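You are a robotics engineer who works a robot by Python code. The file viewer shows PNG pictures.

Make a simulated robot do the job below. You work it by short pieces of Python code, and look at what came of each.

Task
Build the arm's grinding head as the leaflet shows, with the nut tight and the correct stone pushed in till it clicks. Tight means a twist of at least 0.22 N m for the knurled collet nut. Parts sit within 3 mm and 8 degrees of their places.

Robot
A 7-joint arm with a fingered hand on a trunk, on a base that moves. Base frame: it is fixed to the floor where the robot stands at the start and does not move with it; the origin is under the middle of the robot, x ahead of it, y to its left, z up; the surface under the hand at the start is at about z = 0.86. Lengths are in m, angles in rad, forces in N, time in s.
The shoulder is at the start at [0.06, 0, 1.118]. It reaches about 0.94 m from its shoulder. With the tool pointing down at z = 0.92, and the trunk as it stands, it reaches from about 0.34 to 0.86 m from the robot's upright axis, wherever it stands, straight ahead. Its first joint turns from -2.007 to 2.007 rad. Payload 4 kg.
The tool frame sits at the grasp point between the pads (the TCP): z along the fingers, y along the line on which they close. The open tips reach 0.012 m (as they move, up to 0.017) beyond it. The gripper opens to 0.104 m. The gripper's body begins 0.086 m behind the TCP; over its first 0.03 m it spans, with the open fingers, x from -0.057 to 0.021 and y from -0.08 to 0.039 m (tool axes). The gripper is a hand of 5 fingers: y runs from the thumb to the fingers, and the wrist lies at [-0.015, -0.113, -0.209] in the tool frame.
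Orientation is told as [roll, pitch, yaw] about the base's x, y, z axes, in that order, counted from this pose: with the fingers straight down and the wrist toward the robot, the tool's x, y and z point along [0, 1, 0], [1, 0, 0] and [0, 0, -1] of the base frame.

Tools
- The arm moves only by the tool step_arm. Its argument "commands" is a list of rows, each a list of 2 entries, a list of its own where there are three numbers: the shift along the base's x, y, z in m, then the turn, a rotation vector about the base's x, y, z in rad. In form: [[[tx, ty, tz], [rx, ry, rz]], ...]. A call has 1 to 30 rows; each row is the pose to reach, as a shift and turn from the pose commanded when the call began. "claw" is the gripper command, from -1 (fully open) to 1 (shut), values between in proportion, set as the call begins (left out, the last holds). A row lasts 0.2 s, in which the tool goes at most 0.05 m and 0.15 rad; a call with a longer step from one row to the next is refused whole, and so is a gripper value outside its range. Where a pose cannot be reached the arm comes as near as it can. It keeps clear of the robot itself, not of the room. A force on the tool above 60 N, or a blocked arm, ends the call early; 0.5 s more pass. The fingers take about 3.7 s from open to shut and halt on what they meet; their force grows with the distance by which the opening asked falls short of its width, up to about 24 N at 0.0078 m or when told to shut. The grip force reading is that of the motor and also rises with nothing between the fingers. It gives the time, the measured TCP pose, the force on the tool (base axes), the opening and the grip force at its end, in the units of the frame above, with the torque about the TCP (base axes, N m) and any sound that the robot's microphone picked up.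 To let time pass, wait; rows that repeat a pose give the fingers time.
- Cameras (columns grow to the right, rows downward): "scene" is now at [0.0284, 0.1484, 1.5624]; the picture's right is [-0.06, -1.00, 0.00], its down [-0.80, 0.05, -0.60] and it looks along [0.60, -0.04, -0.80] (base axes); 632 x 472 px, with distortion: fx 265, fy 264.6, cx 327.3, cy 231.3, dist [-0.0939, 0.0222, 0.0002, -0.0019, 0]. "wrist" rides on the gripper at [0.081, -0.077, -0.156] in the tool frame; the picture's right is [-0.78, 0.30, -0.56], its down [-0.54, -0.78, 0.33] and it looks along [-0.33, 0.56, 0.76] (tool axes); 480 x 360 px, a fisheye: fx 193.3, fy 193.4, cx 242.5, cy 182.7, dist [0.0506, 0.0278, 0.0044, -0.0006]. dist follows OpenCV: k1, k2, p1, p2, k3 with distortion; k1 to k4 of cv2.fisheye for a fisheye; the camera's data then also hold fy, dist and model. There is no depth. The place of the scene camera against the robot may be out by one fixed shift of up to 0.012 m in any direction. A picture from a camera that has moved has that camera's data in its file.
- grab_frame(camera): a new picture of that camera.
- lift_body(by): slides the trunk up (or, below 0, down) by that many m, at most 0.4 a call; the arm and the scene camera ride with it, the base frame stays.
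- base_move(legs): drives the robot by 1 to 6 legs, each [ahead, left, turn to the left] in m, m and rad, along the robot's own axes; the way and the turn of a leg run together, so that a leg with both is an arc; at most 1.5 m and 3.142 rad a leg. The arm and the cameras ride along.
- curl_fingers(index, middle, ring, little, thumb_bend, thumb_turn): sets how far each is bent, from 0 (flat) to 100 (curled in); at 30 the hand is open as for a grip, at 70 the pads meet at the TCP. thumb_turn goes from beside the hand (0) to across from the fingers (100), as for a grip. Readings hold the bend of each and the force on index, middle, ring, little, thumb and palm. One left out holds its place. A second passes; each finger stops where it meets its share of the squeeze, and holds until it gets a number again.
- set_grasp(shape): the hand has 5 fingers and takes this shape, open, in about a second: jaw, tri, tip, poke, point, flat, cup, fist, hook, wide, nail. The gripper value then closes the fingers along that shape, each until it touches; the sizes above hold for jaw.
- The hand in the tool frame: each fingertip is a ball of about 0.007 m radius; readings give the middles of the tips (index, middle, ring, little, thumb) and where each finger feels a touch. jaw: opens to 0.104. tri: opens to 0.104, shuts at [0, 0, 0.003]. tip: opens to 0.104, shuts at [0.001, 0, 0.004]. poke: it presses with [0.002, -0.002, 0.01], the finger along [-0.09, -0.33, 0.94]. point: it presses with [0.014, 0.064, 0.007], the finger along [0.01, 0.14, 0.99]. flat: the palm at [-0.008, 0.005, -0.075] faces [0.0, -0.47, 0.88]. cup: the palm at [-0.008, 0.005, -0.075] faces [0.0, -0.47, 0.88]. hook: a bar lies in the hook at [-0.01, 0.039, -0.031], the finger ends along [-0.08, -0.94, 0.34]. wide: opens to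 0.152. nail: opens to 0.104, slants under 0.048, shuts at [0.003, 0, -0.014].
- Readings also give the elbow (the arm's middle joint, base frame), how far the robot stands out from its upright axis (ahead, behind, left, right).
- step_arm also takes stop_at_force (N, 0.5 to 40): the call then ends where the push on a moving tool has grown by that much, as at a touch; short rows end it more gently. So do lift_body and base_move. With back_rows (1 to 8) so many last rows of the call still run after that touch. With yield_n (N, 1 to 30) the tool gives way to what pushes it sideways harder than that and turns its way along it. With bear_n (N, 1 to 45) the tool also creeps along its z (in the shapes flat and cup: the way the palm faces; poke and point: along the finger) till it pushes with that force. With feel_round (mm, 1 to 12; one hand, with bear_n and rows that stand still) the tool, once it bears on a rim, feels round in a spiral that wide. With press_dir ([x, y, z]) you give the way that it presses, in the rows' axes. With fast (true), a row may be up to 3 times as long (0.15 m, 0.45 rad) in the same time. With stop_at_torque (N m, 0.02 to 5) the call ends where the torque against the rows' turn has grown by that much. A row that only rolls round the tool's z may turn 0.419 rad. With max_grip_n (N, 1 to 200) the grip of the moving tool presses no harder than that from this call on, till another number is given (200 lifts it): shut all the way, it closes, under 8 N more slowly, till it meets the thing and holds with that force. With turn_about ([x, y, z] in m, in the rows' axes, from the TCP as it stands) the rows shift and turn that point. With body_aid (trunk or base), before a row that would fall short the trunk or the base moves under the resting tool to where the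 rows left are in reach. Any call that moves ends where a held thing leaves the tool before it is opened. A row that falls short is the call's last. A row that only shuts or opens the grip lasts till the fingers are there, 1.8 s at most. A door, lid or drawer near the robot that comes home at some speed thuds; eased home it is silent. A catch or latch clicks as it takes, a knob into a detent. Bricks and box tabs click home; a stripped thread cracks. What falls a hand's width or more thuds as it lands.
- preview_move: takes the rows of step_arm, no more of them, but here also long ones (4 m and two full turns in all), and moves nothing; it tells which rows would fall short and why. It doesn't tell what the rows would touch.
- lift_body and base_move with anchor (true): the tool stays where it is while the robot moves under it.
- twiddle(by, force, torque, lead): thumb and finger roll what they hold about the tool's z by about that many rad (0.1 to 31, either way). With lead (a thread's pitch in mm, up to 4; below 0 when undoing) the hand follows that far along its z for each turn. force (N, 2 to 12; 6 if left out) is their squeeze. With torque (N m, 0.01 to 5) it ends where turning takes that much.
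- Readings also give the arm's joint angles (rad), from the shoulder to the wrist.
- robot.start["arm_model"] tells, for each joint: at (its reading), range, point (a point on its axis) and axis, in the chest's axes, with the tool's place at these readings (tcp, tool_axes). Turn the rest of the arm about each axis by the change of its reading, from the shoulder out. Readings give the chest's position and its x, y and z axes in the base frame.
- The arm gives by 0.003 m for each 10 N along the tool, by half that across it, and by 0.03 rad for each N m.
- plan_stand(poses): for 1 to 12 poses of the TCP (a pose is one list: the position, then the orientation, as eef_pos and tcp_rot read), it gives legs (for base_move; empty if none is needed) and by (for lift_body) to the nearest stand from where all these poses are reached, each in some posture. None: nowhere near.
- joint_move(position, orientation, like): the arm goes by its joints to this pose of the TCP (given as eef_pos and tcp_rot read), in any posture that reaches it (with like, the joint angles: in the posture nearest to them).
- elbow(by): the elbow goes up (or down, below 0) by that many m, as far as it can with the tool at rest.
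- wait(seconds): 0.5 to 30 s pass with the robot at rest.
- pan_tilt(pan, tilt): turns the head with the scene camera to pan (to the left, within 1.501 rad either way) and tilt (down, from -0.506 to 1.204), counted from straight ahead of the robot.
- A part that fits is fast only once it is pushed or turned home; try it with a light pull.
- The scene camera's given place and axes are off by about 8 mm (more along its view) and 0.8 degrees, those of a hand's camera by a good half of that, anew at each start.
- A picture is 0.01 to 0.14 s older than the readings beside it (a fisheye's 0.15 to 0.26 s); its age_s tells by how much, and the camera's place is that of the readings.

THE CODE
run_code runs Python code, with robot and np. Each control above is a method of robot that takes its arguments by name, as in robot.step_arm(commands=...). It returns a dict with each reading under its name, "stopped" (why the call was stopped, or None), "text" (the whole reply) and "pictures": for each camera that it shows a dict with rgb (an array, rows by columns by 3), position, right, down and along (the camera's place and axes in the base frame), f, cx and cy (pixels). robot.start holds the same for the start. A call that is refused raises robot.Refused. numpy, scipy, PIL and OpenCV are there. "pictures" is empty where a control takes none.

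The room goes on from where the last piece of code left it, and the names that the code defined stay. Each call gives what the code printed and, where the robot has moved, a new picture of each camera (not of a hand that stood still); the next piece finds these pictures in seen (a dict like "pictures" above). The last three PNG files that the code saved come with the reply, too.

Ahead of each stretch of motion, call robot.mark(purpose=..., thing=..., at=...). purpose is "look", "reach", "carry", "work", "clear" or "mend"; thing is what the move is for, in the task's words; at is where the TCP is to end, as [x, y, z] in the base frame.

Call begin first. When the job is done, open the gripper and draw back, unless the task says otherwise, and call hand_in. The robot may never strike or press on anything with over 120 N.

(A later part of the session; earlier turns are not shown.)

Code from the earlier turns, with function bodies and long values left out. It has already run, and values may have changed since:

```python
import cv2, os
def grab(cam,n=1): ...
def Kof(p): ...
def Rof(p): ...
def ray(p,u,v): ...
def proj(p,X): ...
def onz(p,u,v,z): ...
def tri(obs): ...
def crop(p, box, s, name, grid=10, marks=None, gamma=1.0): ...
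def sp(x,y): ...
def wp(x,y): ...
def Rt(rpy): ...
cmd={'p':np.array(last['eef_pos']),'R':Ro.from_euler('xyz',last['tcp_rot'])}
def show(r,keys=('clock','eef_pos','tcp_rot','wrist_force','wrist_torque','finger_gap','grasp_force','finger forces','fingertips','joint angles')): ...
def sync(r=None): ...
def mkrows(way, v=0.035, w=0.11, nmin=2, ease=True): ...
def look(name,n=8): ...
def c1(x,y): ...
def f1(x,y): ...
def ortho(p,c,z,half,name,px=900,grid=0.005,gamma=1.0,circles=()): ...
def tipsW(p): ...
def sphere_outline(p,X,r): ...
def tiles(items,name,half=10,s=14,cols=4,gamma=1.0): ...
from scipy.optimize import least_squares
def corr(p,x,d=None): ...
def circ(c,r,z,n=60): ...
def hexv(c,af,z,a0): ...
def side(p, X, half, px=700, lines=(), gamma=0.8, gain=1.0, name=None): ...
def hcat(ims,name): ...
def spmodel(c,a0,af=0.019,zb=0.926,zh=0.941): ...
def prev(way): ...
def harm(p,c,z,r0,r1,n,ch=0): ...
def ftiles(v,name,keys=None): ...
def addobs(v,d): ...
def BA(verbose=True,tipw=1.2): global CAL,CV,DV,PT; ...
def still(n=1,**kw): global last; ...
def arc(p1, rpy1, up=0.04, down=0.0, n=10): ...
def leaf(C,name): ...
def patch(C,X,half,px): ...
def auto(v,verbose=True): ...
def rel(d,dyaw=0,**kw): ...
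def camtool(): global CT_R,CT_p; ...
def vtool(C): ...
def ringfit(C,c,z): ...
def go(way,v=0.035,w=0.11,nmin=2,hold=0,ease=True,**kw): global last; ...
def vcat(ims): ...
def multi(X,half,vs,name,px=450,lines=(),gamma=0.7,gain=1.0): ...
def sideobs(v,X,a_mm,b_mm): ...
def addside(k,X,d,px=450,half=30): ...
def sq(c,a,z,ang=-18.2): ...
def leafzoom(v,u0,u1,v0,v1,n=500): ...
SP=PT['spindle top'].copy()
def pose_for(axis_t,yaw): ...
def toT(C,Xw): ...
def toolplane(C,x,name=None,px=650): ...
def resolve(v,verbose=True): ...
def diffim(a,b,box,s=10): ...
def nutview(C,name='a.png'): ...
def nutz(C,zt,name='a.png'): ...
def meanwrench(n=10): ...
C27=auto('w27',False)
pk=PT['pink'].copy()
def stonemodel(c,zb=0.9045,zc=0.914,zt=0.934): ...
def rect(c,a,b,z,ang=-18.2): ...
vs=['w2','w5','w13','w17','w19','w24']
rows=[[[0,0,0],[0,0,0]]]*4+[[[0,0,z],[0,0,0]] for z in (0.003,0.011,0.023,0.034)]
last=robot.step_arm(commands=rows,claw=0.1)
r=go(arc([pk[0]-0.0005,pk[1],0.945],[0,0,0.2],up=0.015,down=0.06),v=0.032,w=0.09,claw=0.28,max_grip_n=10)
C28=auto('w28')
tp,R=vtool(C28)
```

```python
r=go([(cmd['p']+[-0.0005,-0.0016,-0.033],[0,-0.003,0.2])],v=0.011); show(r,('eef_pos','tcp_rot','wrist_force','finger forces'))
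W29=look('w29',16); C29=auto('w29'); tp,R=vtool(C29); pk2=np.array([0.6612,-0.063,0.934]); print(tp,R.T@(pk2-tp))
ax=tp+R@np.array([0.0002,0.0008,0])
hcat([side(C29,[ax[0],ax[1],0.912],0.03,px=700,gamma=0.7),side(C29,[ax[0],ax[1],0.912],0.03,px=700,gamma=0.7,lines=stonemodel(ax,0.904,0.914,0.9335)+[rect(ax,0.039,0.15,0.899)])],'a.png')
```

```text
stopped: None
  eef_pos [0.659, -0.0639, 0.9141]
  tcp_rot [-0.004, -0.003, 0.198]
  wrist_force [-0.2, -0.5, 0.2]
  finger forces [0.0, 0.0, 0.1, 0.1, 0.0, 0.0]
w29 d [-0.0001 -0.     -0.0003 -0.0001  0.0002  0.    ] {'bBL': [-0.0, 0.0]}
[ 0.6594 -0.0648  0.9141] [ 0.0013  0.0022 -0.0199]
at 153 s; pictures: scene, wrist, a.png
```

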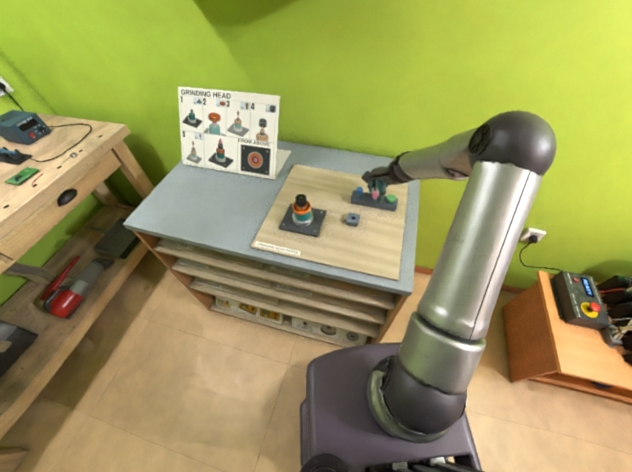

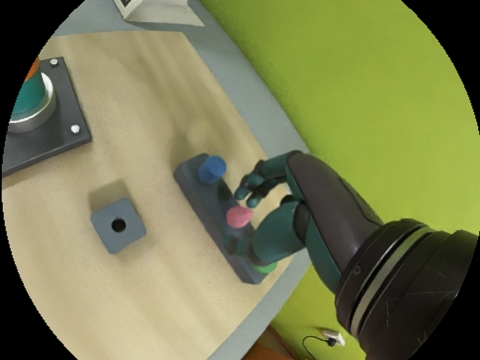

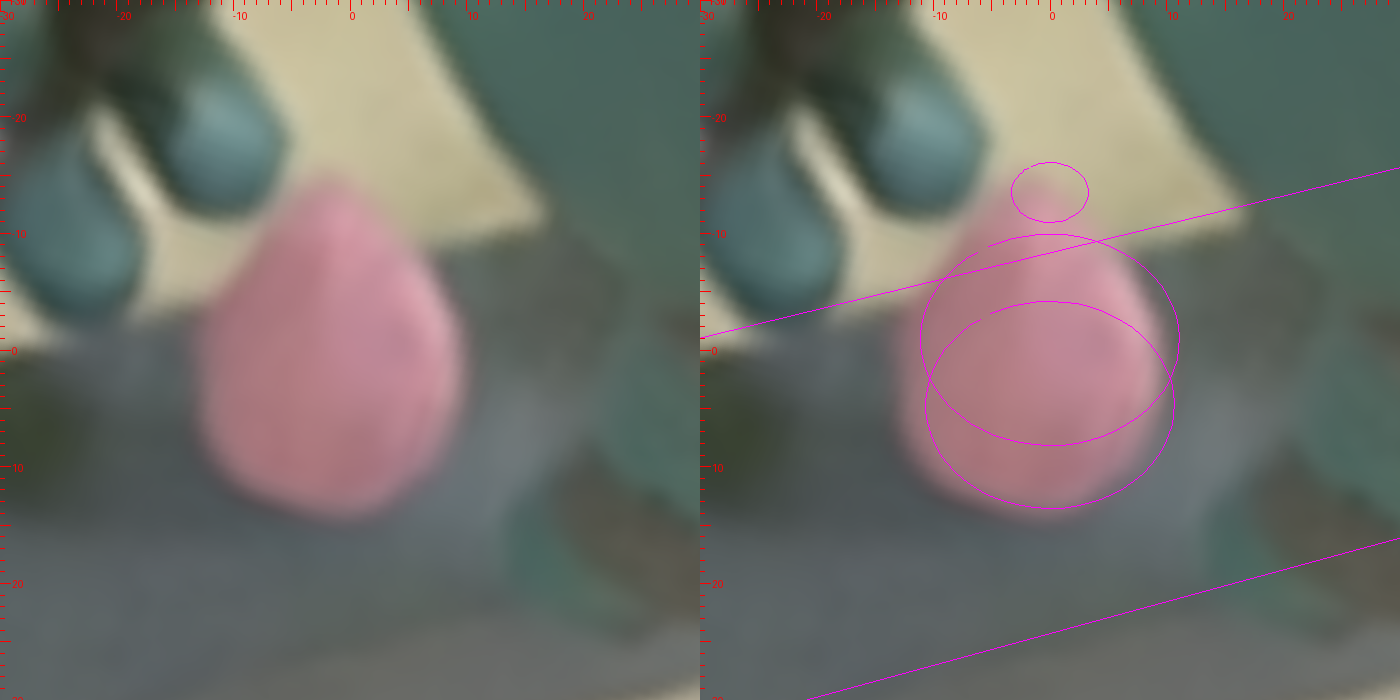

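```python
r=rel([0.0005,0.0015,0.0003],nmin=1,ease=False,hold=5,claw=1,max_grip_n=10); print(r['text'])
W30=look('w30',16); C30=auto('w30'); tp,R=vtool(C30); print(tp)
ax=tp+R@np.array([0.0002,0.0008,0])
hcat([side(C30,[ax[0],ax[1],0.912],0.03,px=700,gamma=0.7),side(C30,[ax[0],ax[1],0.912],0.03,px=700,gamma=0.7,lines=stonemodel(ax,0.904,0.914,0.9335)+[rect(ax,0.039,0.15,0.899)])],'a.png')
```

```text
clock: 155.8
eef_pos: [0.6612, -0.0629, 0.9145]
tcp_rot: [-0.004, -0.002, 0.194]
wrist_force: [-0.9, 0.2, -0.6]
mean force: [-0.43, -0.34, 0.1]
wrist_torque: [0.01, 0.01, 0.0]
finger_gap: 0.0157
grasp_force: 7.0
shape: tri
bend: [64.0, 64.0, 100.0, 100.0, 65.0, 100.0]
finger forces: [2.5, 4.4, 0.1, 0.1, 7.2, 0.1]
fingertips: [[0.0085, 0.0158, 0.0028], [-0.0087, 0.0137, 0.0042], [-0.0248, -0.0075, -0.0648], [-0.0359, -0.0068, -0.07], [0.0007, -0.0147, 0.0034]]
touch: [[0.0056, 0.0114, 0.0028], [-0.0059, 0.0103, 0.0038], -, -, [-0.0005, -0.009, 0.0028]]
joint angles: [0.445, 0.815, 0.356, 1.552, 0.093, 0.213, -0.557]
elbow: [0.2918, -0.1116, 1.3596]
joints allow a turn about the tool's z of: [2.793, -2.094]
trunk travel left (down, up): [-0.698, 0.292]
robot x, y, heading: [0.0015, 0.0013, -0.0]
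stands out: [0.717, 0.276, 0.276, 0.276]
chest position: [0.0005, 0.001, 1.1199]
chest axes: [[1.0, -0.0001, -0.0018], [0.0001, 1.0, 0.0], [0.0018, 0.0, 1.0]]
head pan, tilt: [-0.063, 0.927]
w30 d [ 0.0003 -0.0004  0.0001 -0.0001 -0.0001 -0.0003] {'bBL': [0.1, 0.0]}
[ 0.6605 -0.062   0.9145]
at 156 s; pictures: scene, wrist, a.png
```

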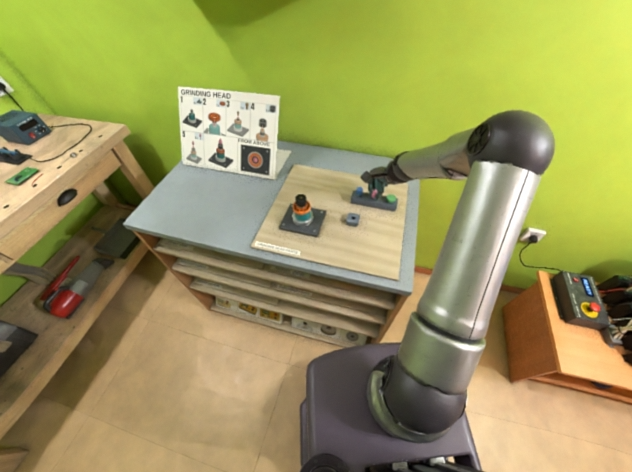

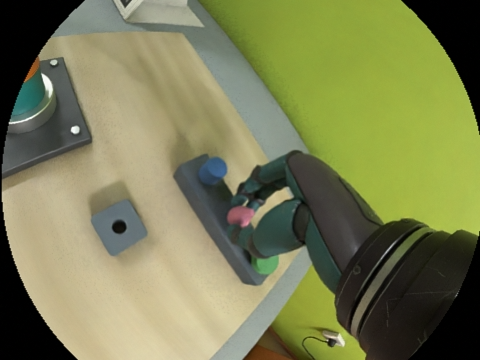

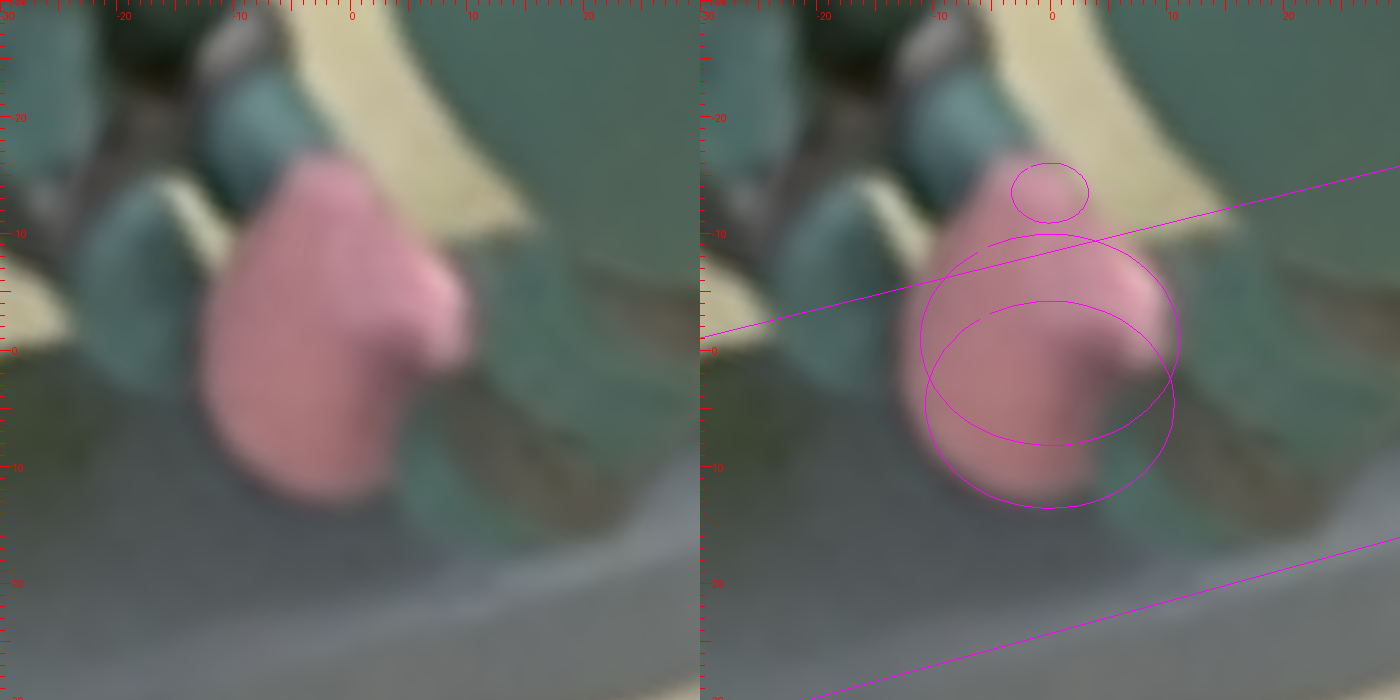

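```python
robot.mark(purpose='carry',thing='pink stone',at=[SP[0],SP[1],0.996])
p=cmd['p'].copy(); rpy=cmd['R'].as_euler('xyz')
cmd['p']=p+[0,0,0.036]
Wy=arc([SP[0]-0.002,SP[1]-0.002,1.036],[0,0,0.55],up=0.11,down=0.025)
rows2,pe,qe=mkrows(Wy,v=0.03,w=0.09)
rows=[[[0,0,z],[0,0,0]] for z in (0.002,0.008,0.016,0.025,0.036)]+[[(np.array(a)+[0,0,0.036]).tolist(),b] for a,b in rows2]
last=r=robot.step_arm(commands=rows,max_grip_n=12); cmd['p']=pe; cmd['R']=qe; print(r['text'])
W31=look('w31',24); C31=auto('w31'); tp,R=vtool(C31); print(tp)
ax=tp+R@np.array([0.0005,0.0028,0]); dz=tp[2]-0.9145; print(ax)
L=stonemodel(ax,0.904+dz,0.914+dz,0.9335+dz)+[circ(ax,0.003,0.878+dz),circ(SP,0.004,0.9784),circ(SP,0.0275,0.945)]
hcat([side(C31,[ax[0],ax[1],0.895+dz],0.03,px=700,gamma=0.7),side(C31,[ax[0],ax[1],0.895+dz],0.03,px=700,gamma=0.7,lines=L)],'a.png')
S31=grab('scene',24); CS=corr(S31,CAL); hcat([side(CS,[ax[0],ax[1],0.885+dz],0.05,px=700),side(CS,[ax[0],ax[1],0.885+dz],0.05,px=700,lines=L)],'b.png')
hcat(diffim(W30,W31,(205,185,270,250)),'c.png')
```

```text
clock: 160.4
eef_pos: [0.5928, 0.1859, 1.037]
tcp_rot: [-0.001, 0.001, 0.543]
wrist_force: [0.1, -0.5, 0.0]
wrist_torque: [0.01, 0.0, -0.01]
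finger_gap: 0.0141
grasp_force: 9.2
shape: tri
bend: [63.0, 65.0, 100.0, 100.0, 65.0, 100.0]
finger forces: [4.0, 5.0, 0.0, 0.0, 9.1, 0.0]
fingertips: [[0.008, 0.0158, 0.0038], [-0.0087, 0.0137, 0.0042], [-0.0245, -0.0043, -0.0661], [-0.0365, -0.0047, -0.0701], [0.0007, -0.0147, 0.0034]]
touch: [[0.0061, 0.0108, 0.0043], [-0.0058, 0.0097, 0.0039], -, -, [-0.0007, -0.0093, 0.0037]]
joint angles: [0.026, 0.496, 0.368, 1.649, 0.01, 0.4, -0.305]
elbow: [0.228, -0.0038, 1.4267]
joints allow a turn about the tool's z of: [2.618, -2.094]
trunk travel left (down, up): [-0.698, 0.292]
robot x, y, heading: [0.0015, 0.0013, -0.0]
stands out: [0.649, 0.276, 0.276, 0.276]
chest position: [0.0014, 0.0008, 1.1173]
chest axes: [[1.0, 0.0, -0.0015], [0.0, 1.0, -0.0009], [0.0015, 0.0009, 1.0]]
head pan, tilt: [-0.063, 0.927]
w31 d [-0.0001  0.0009  0.0005  0.0004 -0.     -0.    ] {'lab1': [-0.0, -0.2], 'lab2': [0.0, -0.1], 'lab3': [-0.1, -0.1], 'lab4': [-0.1, -0.1], 'bFL': [-0.0, 0.1], 'scr FL': [-0.1, 0.3], 'scr FR': [0.2, -0.0], 'scr BL': [0.1, -0.1]}
[0.5949 0.1869 1.0367]
[0.597  0.1888 1.0367]
at 160 s; pictures: scene, wrist, a.png, b.png, c.png
```

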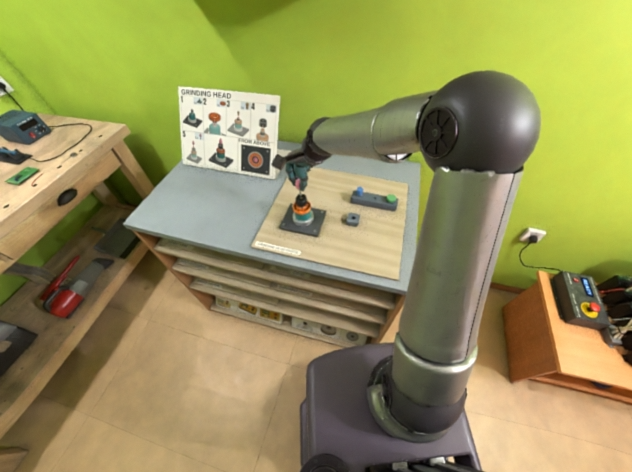

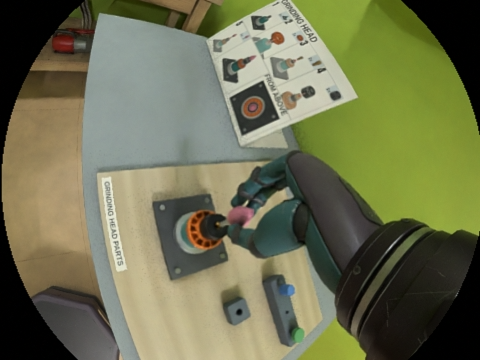

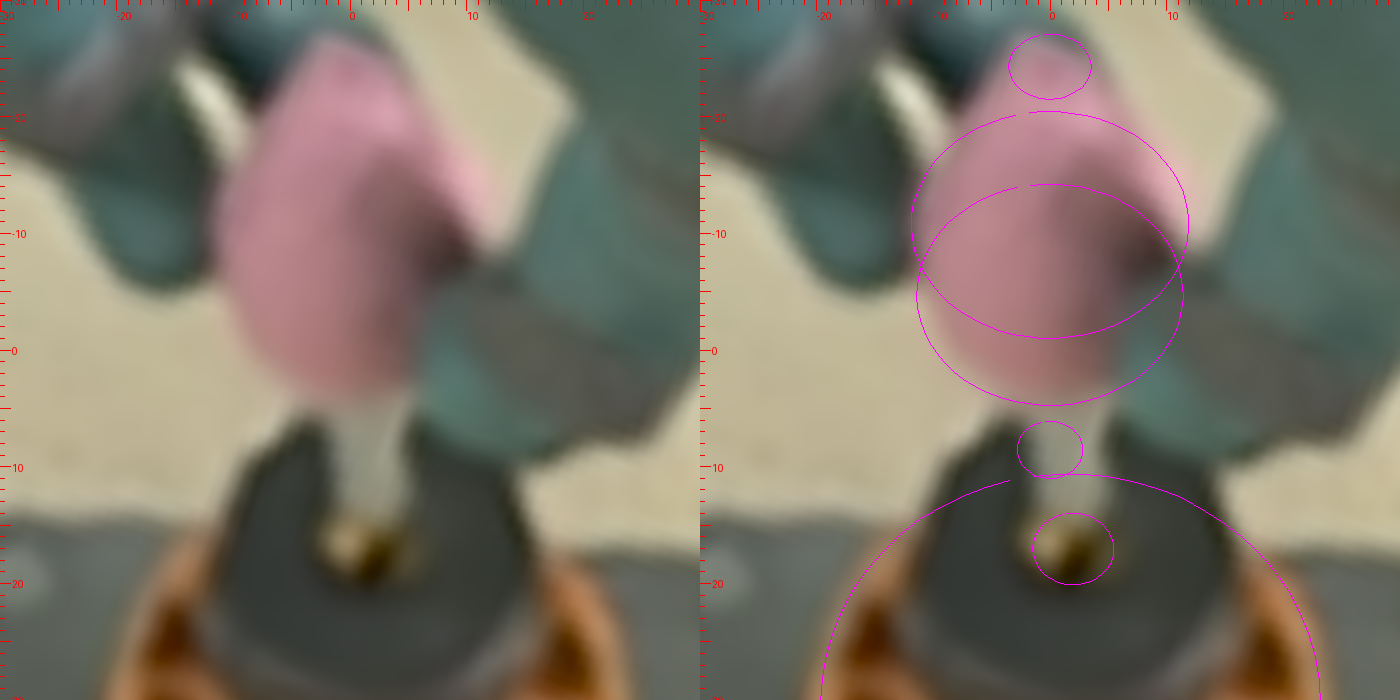

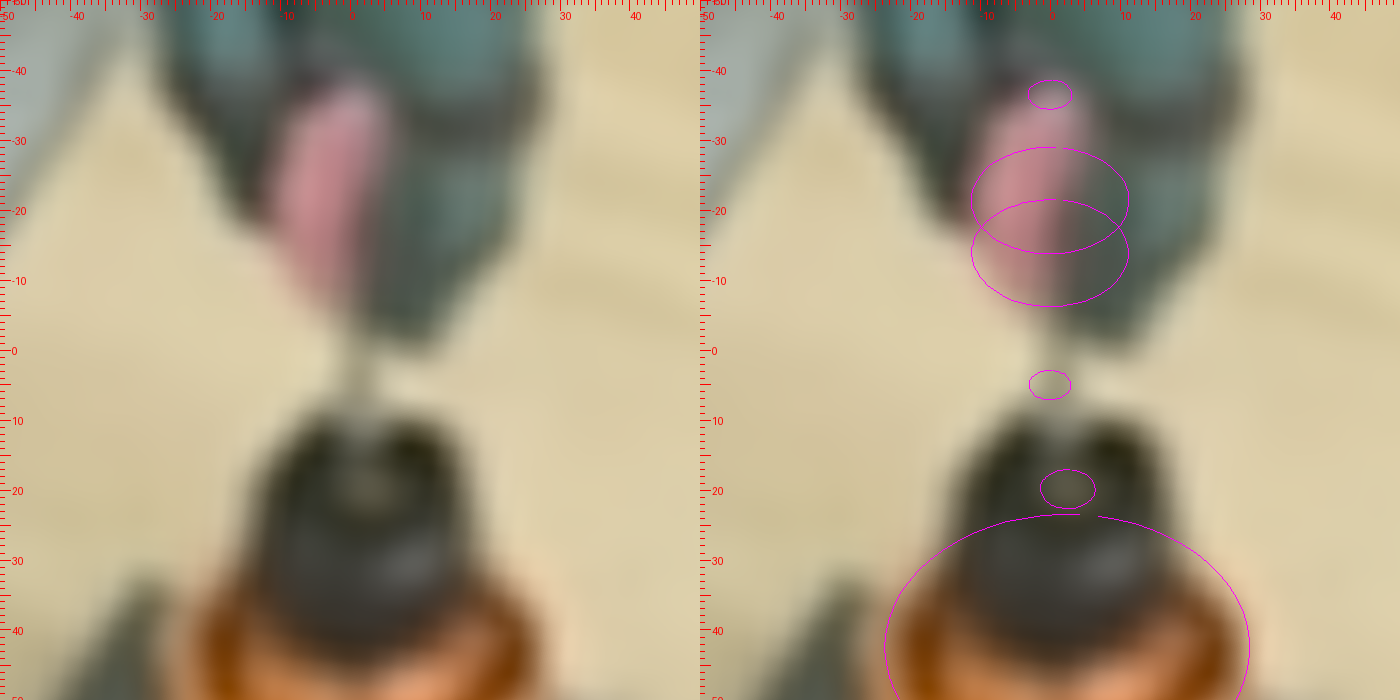

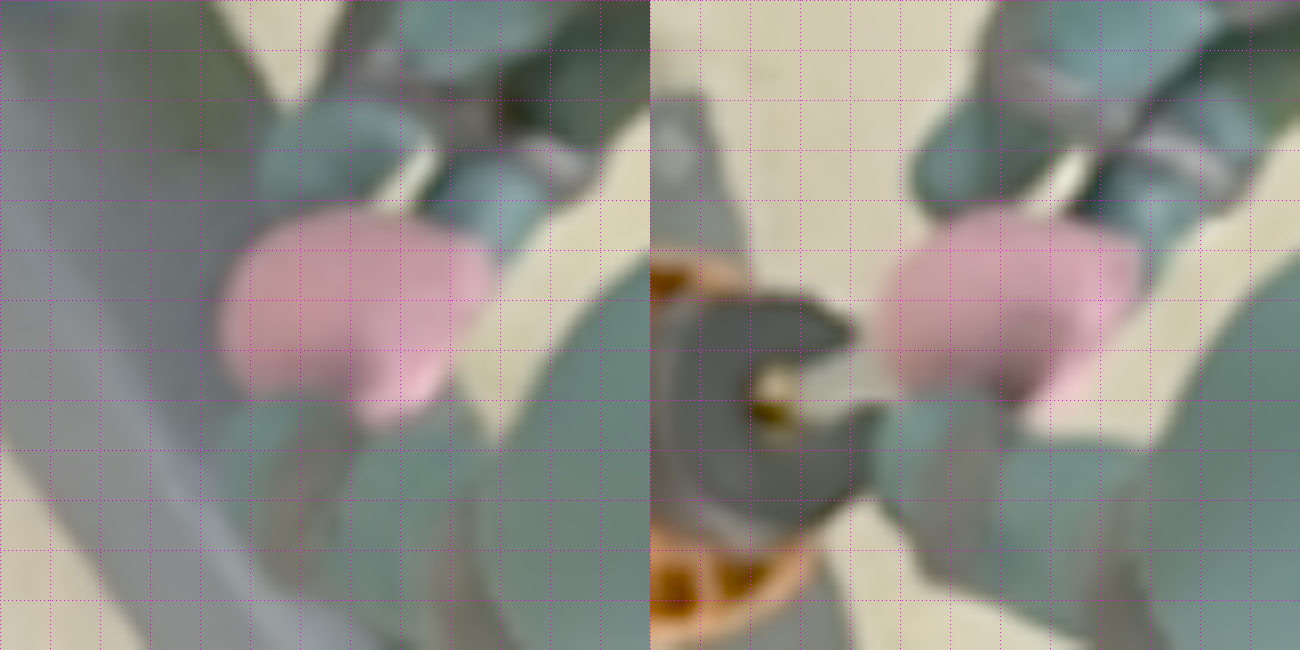

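```python
from scipy.spatial import ConvexHull
from scipy.ndimage import gaussian_filter
def sil(C,base,axis,prof,box,sig=1.0):
    axis=axis/np.linalg.norm(axis); a=np.cross(axis,[0,1,0]); a/=np.linalg.norm(a); b=np.cross(axis,a); t=np.linspace(0,2*np.pi,40,endpoint=False)
    Pn=np.vstack([base+axis*h+r*(np.outer(np.cos(t),a)+np.outer(np.sin(t),b)) for h,r in prof]); uv=proj(C,Pn); E=ConvexHull(uv).equations
    U,V=np.meshgrid(np.arange(box[0],box[2]),np.arange(box[1],box[3])); D=(U[...,None]*E[:,0]+V[...,None]*E[:,1]+E[:,2]).max(2)
    return D
def pinkedge(C,X,nang=72):
    # edge points along rays from the middle, where (R-G)/(R+G) falls half way
    f=C['f32']; g=(f[...,0]-f[...,1]).astype(np.float32); u0=proj(C,X)[0]; out=[]
    for an in np.linspace(0,2*np.pi,nang,endpoint=False):
        s=np.arange(0,24,0.1); U=(u0[0]+s*np.cos(an)).astype(np.float32);V=(u0[1]+s*np.sin(an)).astype(np.float32)
        v=cv2.remap(g,U[None],V[None],cv2.INTER_CUBIC)[0]; dv=np.gradient(gaussian_filter(v,7)); i=dv.argmin()
        lo,hi=max(i-25,0),min(i+25,len(s)-1); mid=(v[lo]+v[hi])/2; j=lo+np.argmin(np.abs(v[lo:hi]-mid)); out.append((U[j],V[j],v[lo]-v[hi]))
    return np.array(out)
def dist(C,base,axis,prof,pts):
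    axis=axis/np.linalg.norm(axis); a=np.cross(axis,[0,1,0]); a/=np.linalg.norm(a); b=np.cross(axis,a); t=np.linspace(0,2*np.pi,48,endpoint=False)
    Pn=np.vstack([base+axis*h+r*(np.outer(np.cos(t),a)+np.outer(np.sin(t),b)) for h,r in prof]); E=ConvexHull(proj(C,Pn)).equations
    return (pts[:,:2]@E[:,:2].T+E[:,2]).max(1)
vs=['w2','w3','w4','w5','w17','w18','w19','w28','w29']
ED={v:pinkedge(CV[v],[0.6617,-0.063,0.914]) for v in vs}
def prof(x): return [(x[0]/1e3,x[3]/1e3),(x[1]/1e3,x[3]/1e3),(x[2]/1e3,x[4]/1e3)]
def f(x):
    r=[]
    for i,v in enumerate(vs):
        o=x[7+3*i:10+3*i]; r.append(dist(CV[v],np.array([0.6617+x[5]/1e3,-0.063+x[6]/1e3,0.911])+o/1e3,np.array([0,0,1.]),prof(x),ED[v])/0.6); r.append(o/0.5)
    return np.concatenate(r)
s=least_squares(f,np.concatenate([[-7,3,22.5,11,2.5,0,0],np.zeros(3*len(vs))]),loss='soft_l1',diff_step=None); print(s.x[:7],s.cost); PF=prof(s.x)
FIT={}
for v in ('w29','w30','w31'):
    C=CV[v]; tp,R=vtool(C); c0=tp+R@np.array([0.0005,0.002,0.0035]); E=pinkedge(C,c0+[0,0,0.003]); E=E[np.abs(dist(C,c0,np.array([0,0,1.]),PF,E))<1.8]
    g=lambda x: dist(C,c0+[x[0]/1e3,x[1]/1e3,0],np.array([x[2]/100,x[3]/100,1]),PF,E)/0.4
    s2=least_squares(g,np.zeros(4),loss='cauchy'); x=s2.x; b=c0+[x[0]/1e3,x[1]/1e3,0]; a=np.array([x[2]/100,x[3]/100,1]); FIT[v]=(b,a,E)
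    print(v,len(E),b,'tool',R.T@(b-tp),'axis down in tool',-R.T@a,s2.cost,'end',b-a*0.040)
b,a,E=FIT['w31']
crop(W31,(205,190,265,245),16,'a.png',marks=np.vstack([E[:,:2],proj(C31,[b-a*h for h in (0.03,0.035,0.04)])]),gamma=0.7)
```

```text
[-6.7646  2.1929 20.5376 10.7532  3.3469  1.5451 -0.2929] 324.81009771732494
w29 71 [ 0.6611 -0.0629  0.9106] tool [0.0016 0.002  0.0035] axis down in tool [-0.001  -0.0125  1.    ] 13.839791174190848 end [ 0.6607 -0.0631  0.8706]
w30 63 [ 0.6635 -0.0612  0.911 ] tool [0.0002 0.0031 0.0035] axis down in tool [ 0.0136 -0.0312  1.    ] 20.212737536764376 end [ 0.6623 -0.061   0.871 ]
w31 61 [0.5973 0.1884 1.0332] tool [0.     0.0029 0.0035] axis down in tool [-0.0202 -0.037   1.0002] 26.055008042946685 end [0.5965 0.1868 0.9932]
at 160 s; pictures: a.png
```

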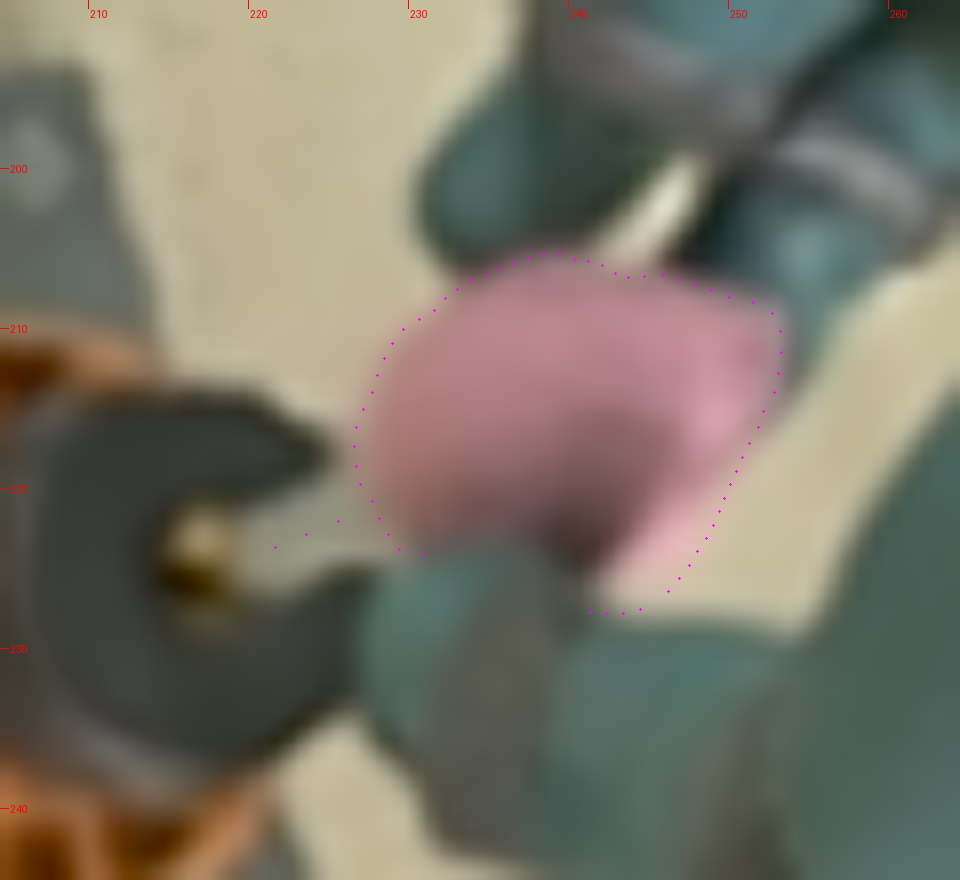

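```python
tp,R=vtool(C31); se=R.T@(np.array([0.5962,0.1868,0.9932])-tp); sa=np.array([-0.015,-0.042,1]); print(se)
R2,rpy=pose_for(sa,0.55); tgt=np.array([SP[0],SP[1]+0.0002,0.9825])-R2@se; print(tgt,rpy,tp)
r=go([(cmd['p']+(tgt-tp),rpy)],v=0.005,w=0.02); show(r,('eef_pos','tcp_rot','wrist_force','grasp_force'))
def stoneview(C,name='a.png'):
    tp,R=vtool(C); e=tp+R@se; print('tcp',tp,'end',e,'axis',R@sa)
    L=[circ(e,0.0032,e[2]),circ(SP,0.0055,0.9795),circ(SP,0.0275,0.945),circ(SP,0.016,0.9555)]
    hcat([side(C,[SP[0],SP[1],0.98],0.03,px=700,gamma=0.6),side(C,[SP[0],SP[1],0.98],0.03,px=700,gamma=0.6,lines=L)],name); return e
W32=look('w32',20); C32=auto('w32'); e=stoneview(C32)
```

```text
[-0.0007  0.0012  0.0436]
[0.5952 0.1849 1.026 ] [ 0.015  -0.042   0.5497] [0.5949 0.1869 1.0367]
stopped: None
  eef_pos [0.5968, 0.1818, 1.0268]
  tcp_rot [0.016, -0.039, 0.543]
  wrist_force [-0.2, 0.5, -0.5]
  grasp_force 9.7
w32 d [ 0.0015  0.0004 -0.0003  0.     -0.0004  0.0001] {'lab1': [0.0, -0.0], 'lab2': [-0.0, -0.0], 'lab3': [-0.2, -0.1], 'lab4': [-0.0, -0.1], 'bFL': [0.0, 0.3], 'scr FL': [-0.0, 0.1], 'scr FR': [0.4, -0.1]}
tcp [0.5961 0.1817 1.0266] end [0.5986 0.183  0.9831] axis [-0.0025 -0.003  -1.001 ]
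at 162 s; pictures: scene, wrist, a.png
```

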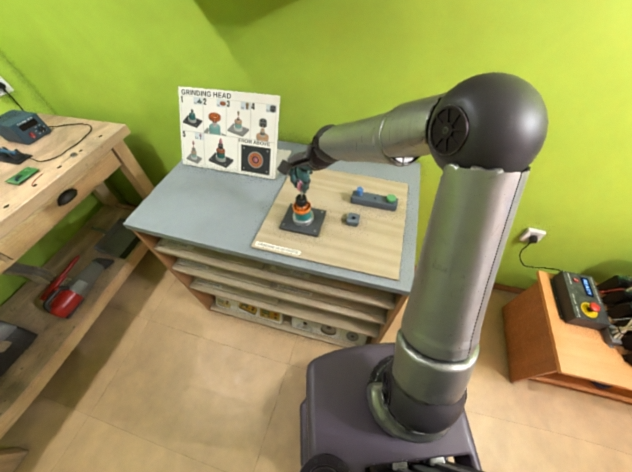

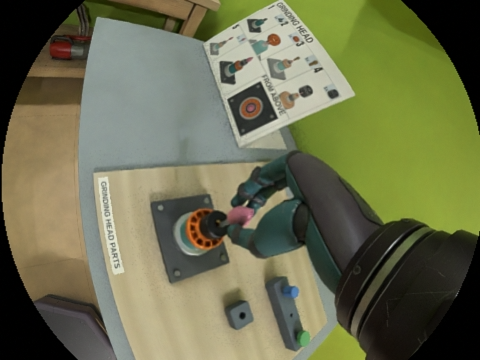

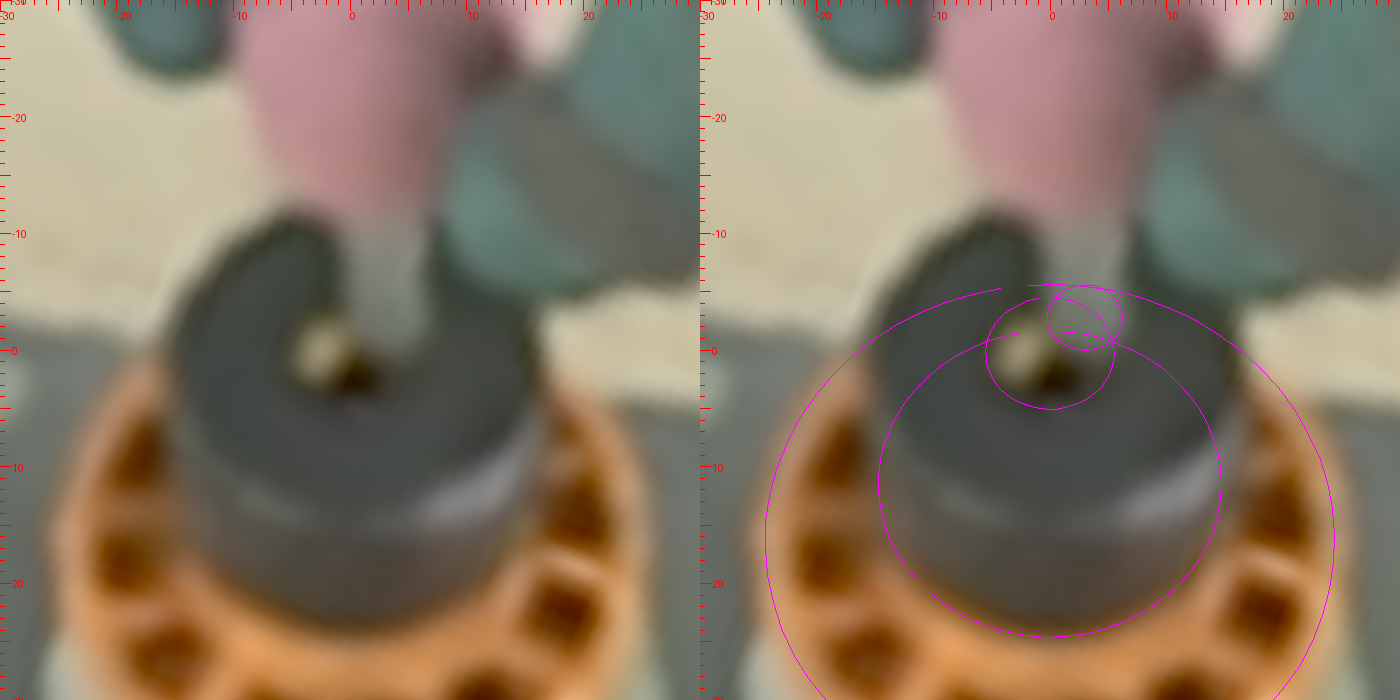

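```python
r=rel([-0.0007,0.0028,-0.002],nmin=2,ease=False); show(r,('eef_pos','tcp_rot','wrist_force','grasp_force'))
W33=look('w33',20); C33=auto('w33'); e=stoneview(C33)
```

```text
stopped: None
  eef_pos [0.5944, 0.1849, 1.024]
  tcp_rot [0.016, -0.041, 0.543]
  wrist_force [0.2, 0.0, 0.7]
  grasp_force 9.4
w33 d [-0.0005 -0.0002  0.0001  0.0001  0.0002 -0.0002] {'lab1': [-0.1, -0.1], 'lab2': [-0.1, -0.1], 'lab3': [-0.1, -0.0], 'lab4': [0.0, -0.1], 'bFL': [0.0, 0.2], 'scr FL': [0.1, 0.2], 'scr FR': [0.2, 0.2], 'scr BL': [0.3, -0.0], 'scr BR': [-0.4, -0.0]}
tcp [0.5944 0.1849 1.025 ] end [0.5969 0.1864 0.9815] axis [-0.0017 -0.0004 -1.001 ]
at 162 s; pictures: scene, wrist, a.png
```

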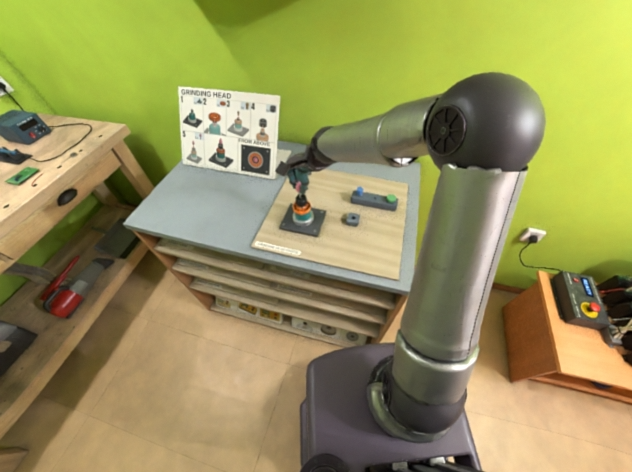

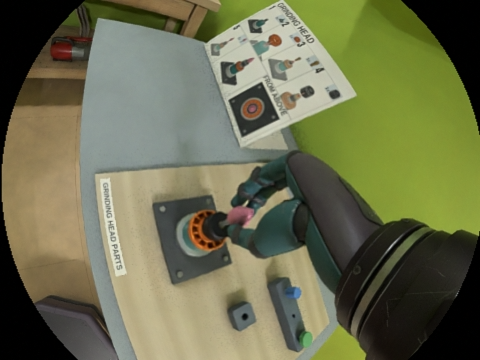

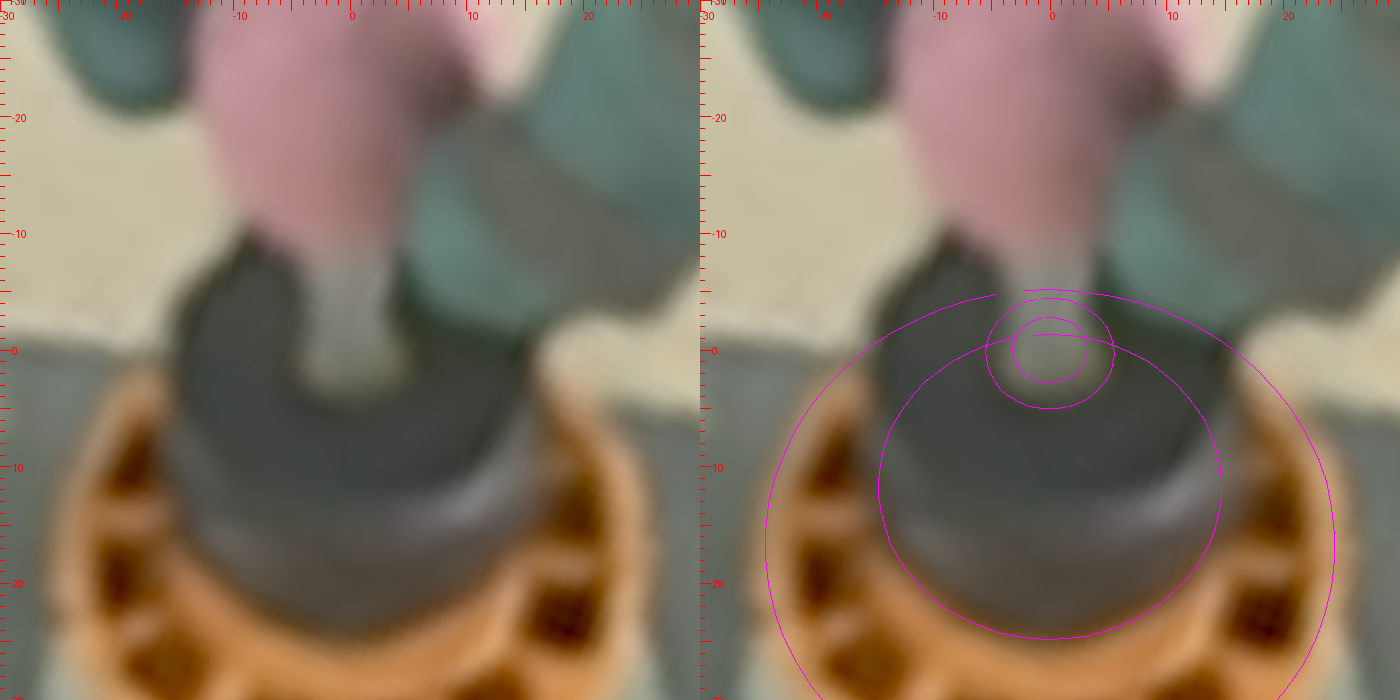

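```python
robot.mark(purpose='work',thing='pink stone',at=[0.595,0.185,0.993])
p=cmd['p'].copy(); rpy=cmd['R'].as_euler('xyz')
r=go([(p+[0.0008,-0.0002,-0.0015],rpy),(p+[0.0008,-0.0002,-0.033],rpy)],v=0.002,ease=False,stop_at_force=3.0); print(r['text'])
W34=look('w34',20); C34=auto('w34'); e=stoneview(C34)
hcat(diffim(W33,W34,(205,185,270,250)),'c.png')
```

```text
clock: 166.2
eef_pos: [0.5958, 0.1836, 0.999]
tcp_rot: [0.016, -0.039, 0.543]
wrist_force: [-0.3, -0.4, 0.7]
wrist_torque: [-0.03, 0.01, 0.01]
finger_gap: 0.0144
grasp_force: 11.0
shape: tri
bend: [64.0, 65.0, 100.0, 100.0, 65.0, 100.0]
finger forces: [4.9, 5.0, 0.0, 0.0, 9.7, 0.1]
fingertips: [[0.0094, 0.0146, 0.0034], [-0.0087, 0.0137, 0.0042], [-0.0245, -0.0043, -0.0661], [-0.0365, -0.0047, -0.0701], [0.0007, -0.0147, 0.0034]]
touch: [[0.0062, 0.0103, 0.0028], [-0.006, 0.0097, 0.0038], -, -, [-0.0004, -0.0095, 0.0029]]
joint angles: [0.079, 0.562, 0.414, 1.71, 0.035, 0.255, -0.365]
elbow: [0.2455, -0.0135, 1.4143]
joints allow a turn about the tool's z of: [2.967, -2.443]
trunk travel left (down, up): [-0.699, 0.291]
robot x, y, heading: [0.0015, 0.0013, -0.0]
stands out: [0.649, 0.276, 0.276, 0.276]
chest position: [0.0014, 0.0009, 1.1173]
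chest axes: [[1.0, 0.0, -0.0015], [0.0, 1.0, -0.001], [0.0015, 0.001, 1.0]]
head pan, tilt: [-0.063, 0.927]
heard: snap
stopped in row 16: the force on the tool changed by as much as was asked; the commanded pose now lies on the row's line, as far along as the tool got
w34 d [ 0.0013  0.0007  0.0002  0.0001 -0.0005  0.0002] {'lab1': [-0.0, -0.0], 'lab2': [-0.1, -0.1], 'lab3': [-0.2, -0.1], 'lab4': [-0.0, -0.2], 'bFL': [-0.0, 0.4], 'scr FL': [-0.0, 0.4], 'scr FR': [0.4, -0.1], 'scr BL': [0.2, -0.2]}
tcp [0.5958 0.1848 0.999 ] end [0.5982 0.1862 0.9555] axis [-0.0038 -0.0024 -1.001 ]
at 166 s; pictures: scene, wrist, a.png, c.png
```

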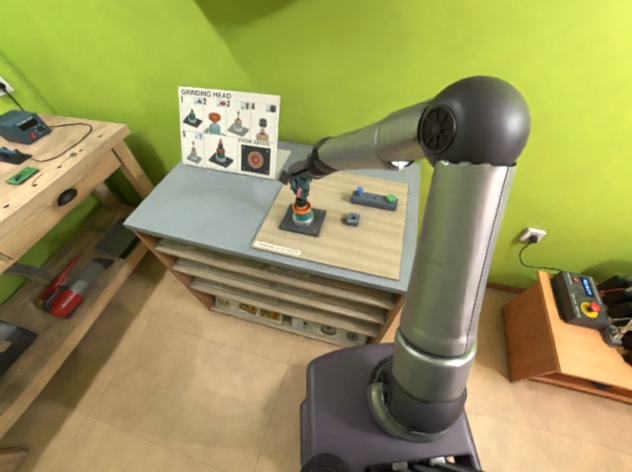

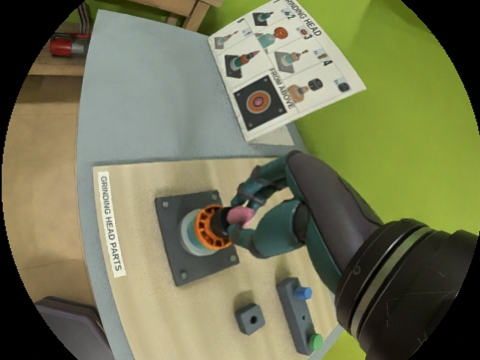

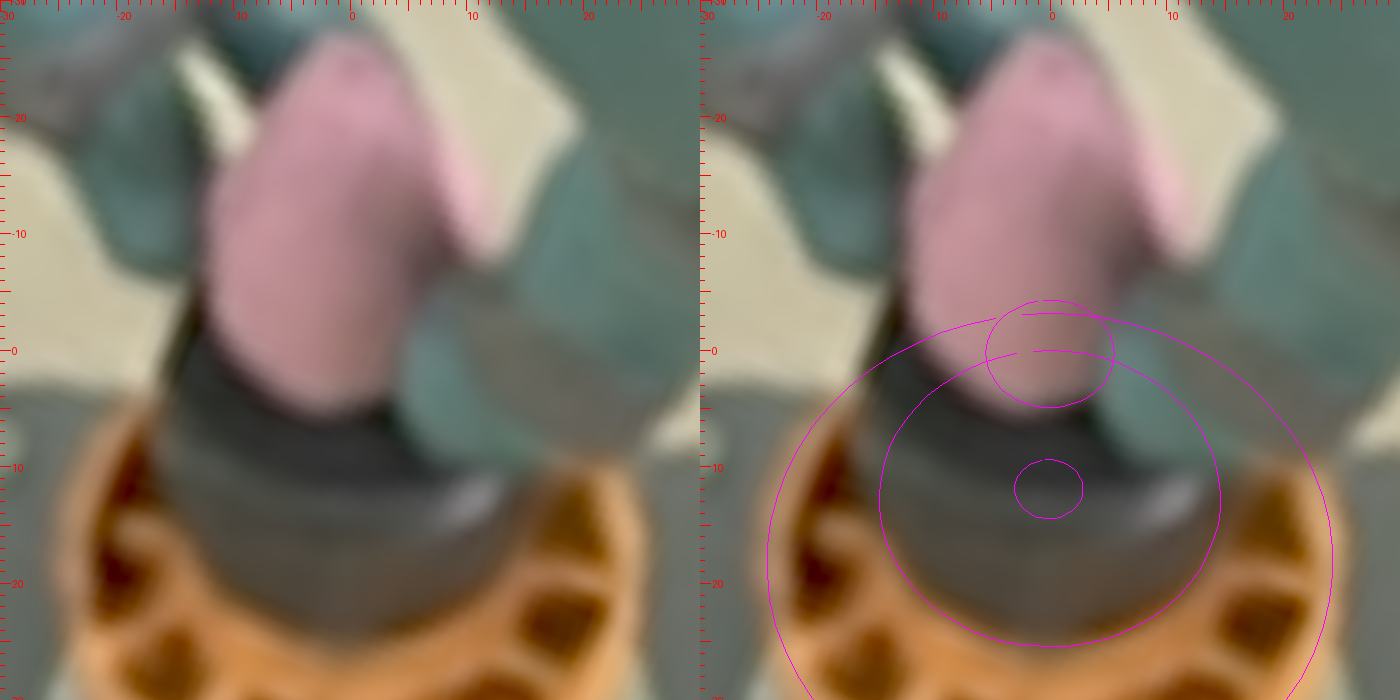

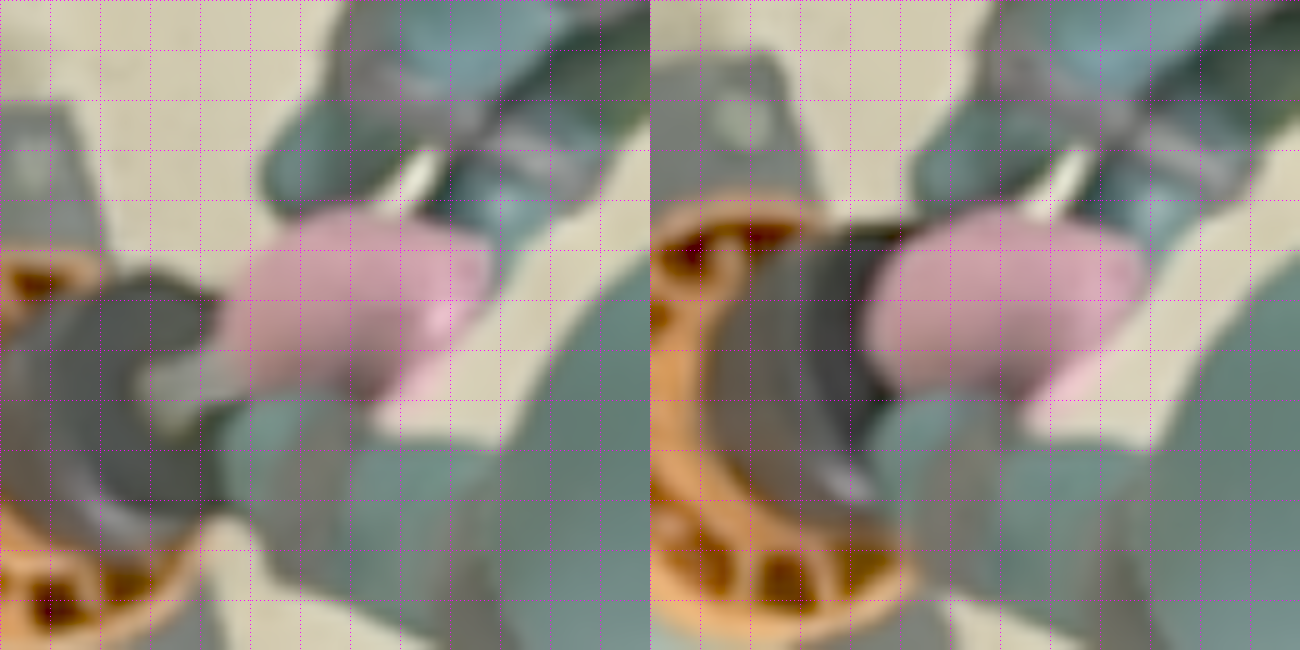

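```python
r=rel([0,0,-0.005],v=0.0007,ease=False,stop_at_force=6.0,max_grip_n=15); print(r['text'])
W35=look('w35',12); C35=auto('w35',False); e=stoneview(C35)
hcat(diffim(W34,W35,(205,185,270,250)),'c.png')
```

```text
clock: 168.2
eef_pos: [0.5963, 0.1836, 0.9986]
tcp_rot: [0.016, -0.039, 0.543]
wrist_force: [-0.6, 1.0, 1.6]
wrist_torque: [-0.03, -0.01, 0.0]
finger_gap: 0.0141
grasp_force: 15.0
shape: tri
bend: [65.0, 65.0, 100.0, 100.0, 65.0, 100.0]
finger forces: [8.1, 8.3, 0.1, 0.0, 14.1, 0.0]
fingertips: [[0.0083, 0.0152, 0.0042], [-0.0085, 0.0122, 0.0046], [-0.0245, -0.0043, -0.0661], [-0.0365, -0.0047, -0.0701], [0.0007, -0.0147, 0.0034]]
touch: [[0.0058, 0.0101, 0.0027], [-0.0057, 0.0104, 0.004], -, -, [0.0007, -0.0091, 0.003]]
joint angles: [0.079, 0.565, 0.414, 1.707, 0.033, 0.257, -0.365]
elbow: [0.245, -0.0148, 1.4135]
joints allow a turn about the tool's z of: [2.967, -2.443]
trunk travel left (down, up): [-0.699, 0.291]
robot x, y, heading: [0.0015, 0.0013, -0.0]
stands out: [0.649, 0.276, 0.276, 0.276]
chest position: [0.0011, 0.0007, 1.1173]
chest axes: [[1.0, 0.0, -0.0013], [0.0, 1.0, -0.0008], [0.0013, 0.0008, 1.0]]
head pan, tilt: [-0.063, 0.927]
stopped in row 8: the force on the tool changed by as much as was asked; the commanded pose now lies on the row's line, as far along as the tool got
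tcp [0.5963 0.1848 0.9985] end [0.5987 0.1862 0.955 ] axis [-0.004  -0.0022 -1.001 ]
at 168 s; pictures: scene, wrist, a.png, c.png
```

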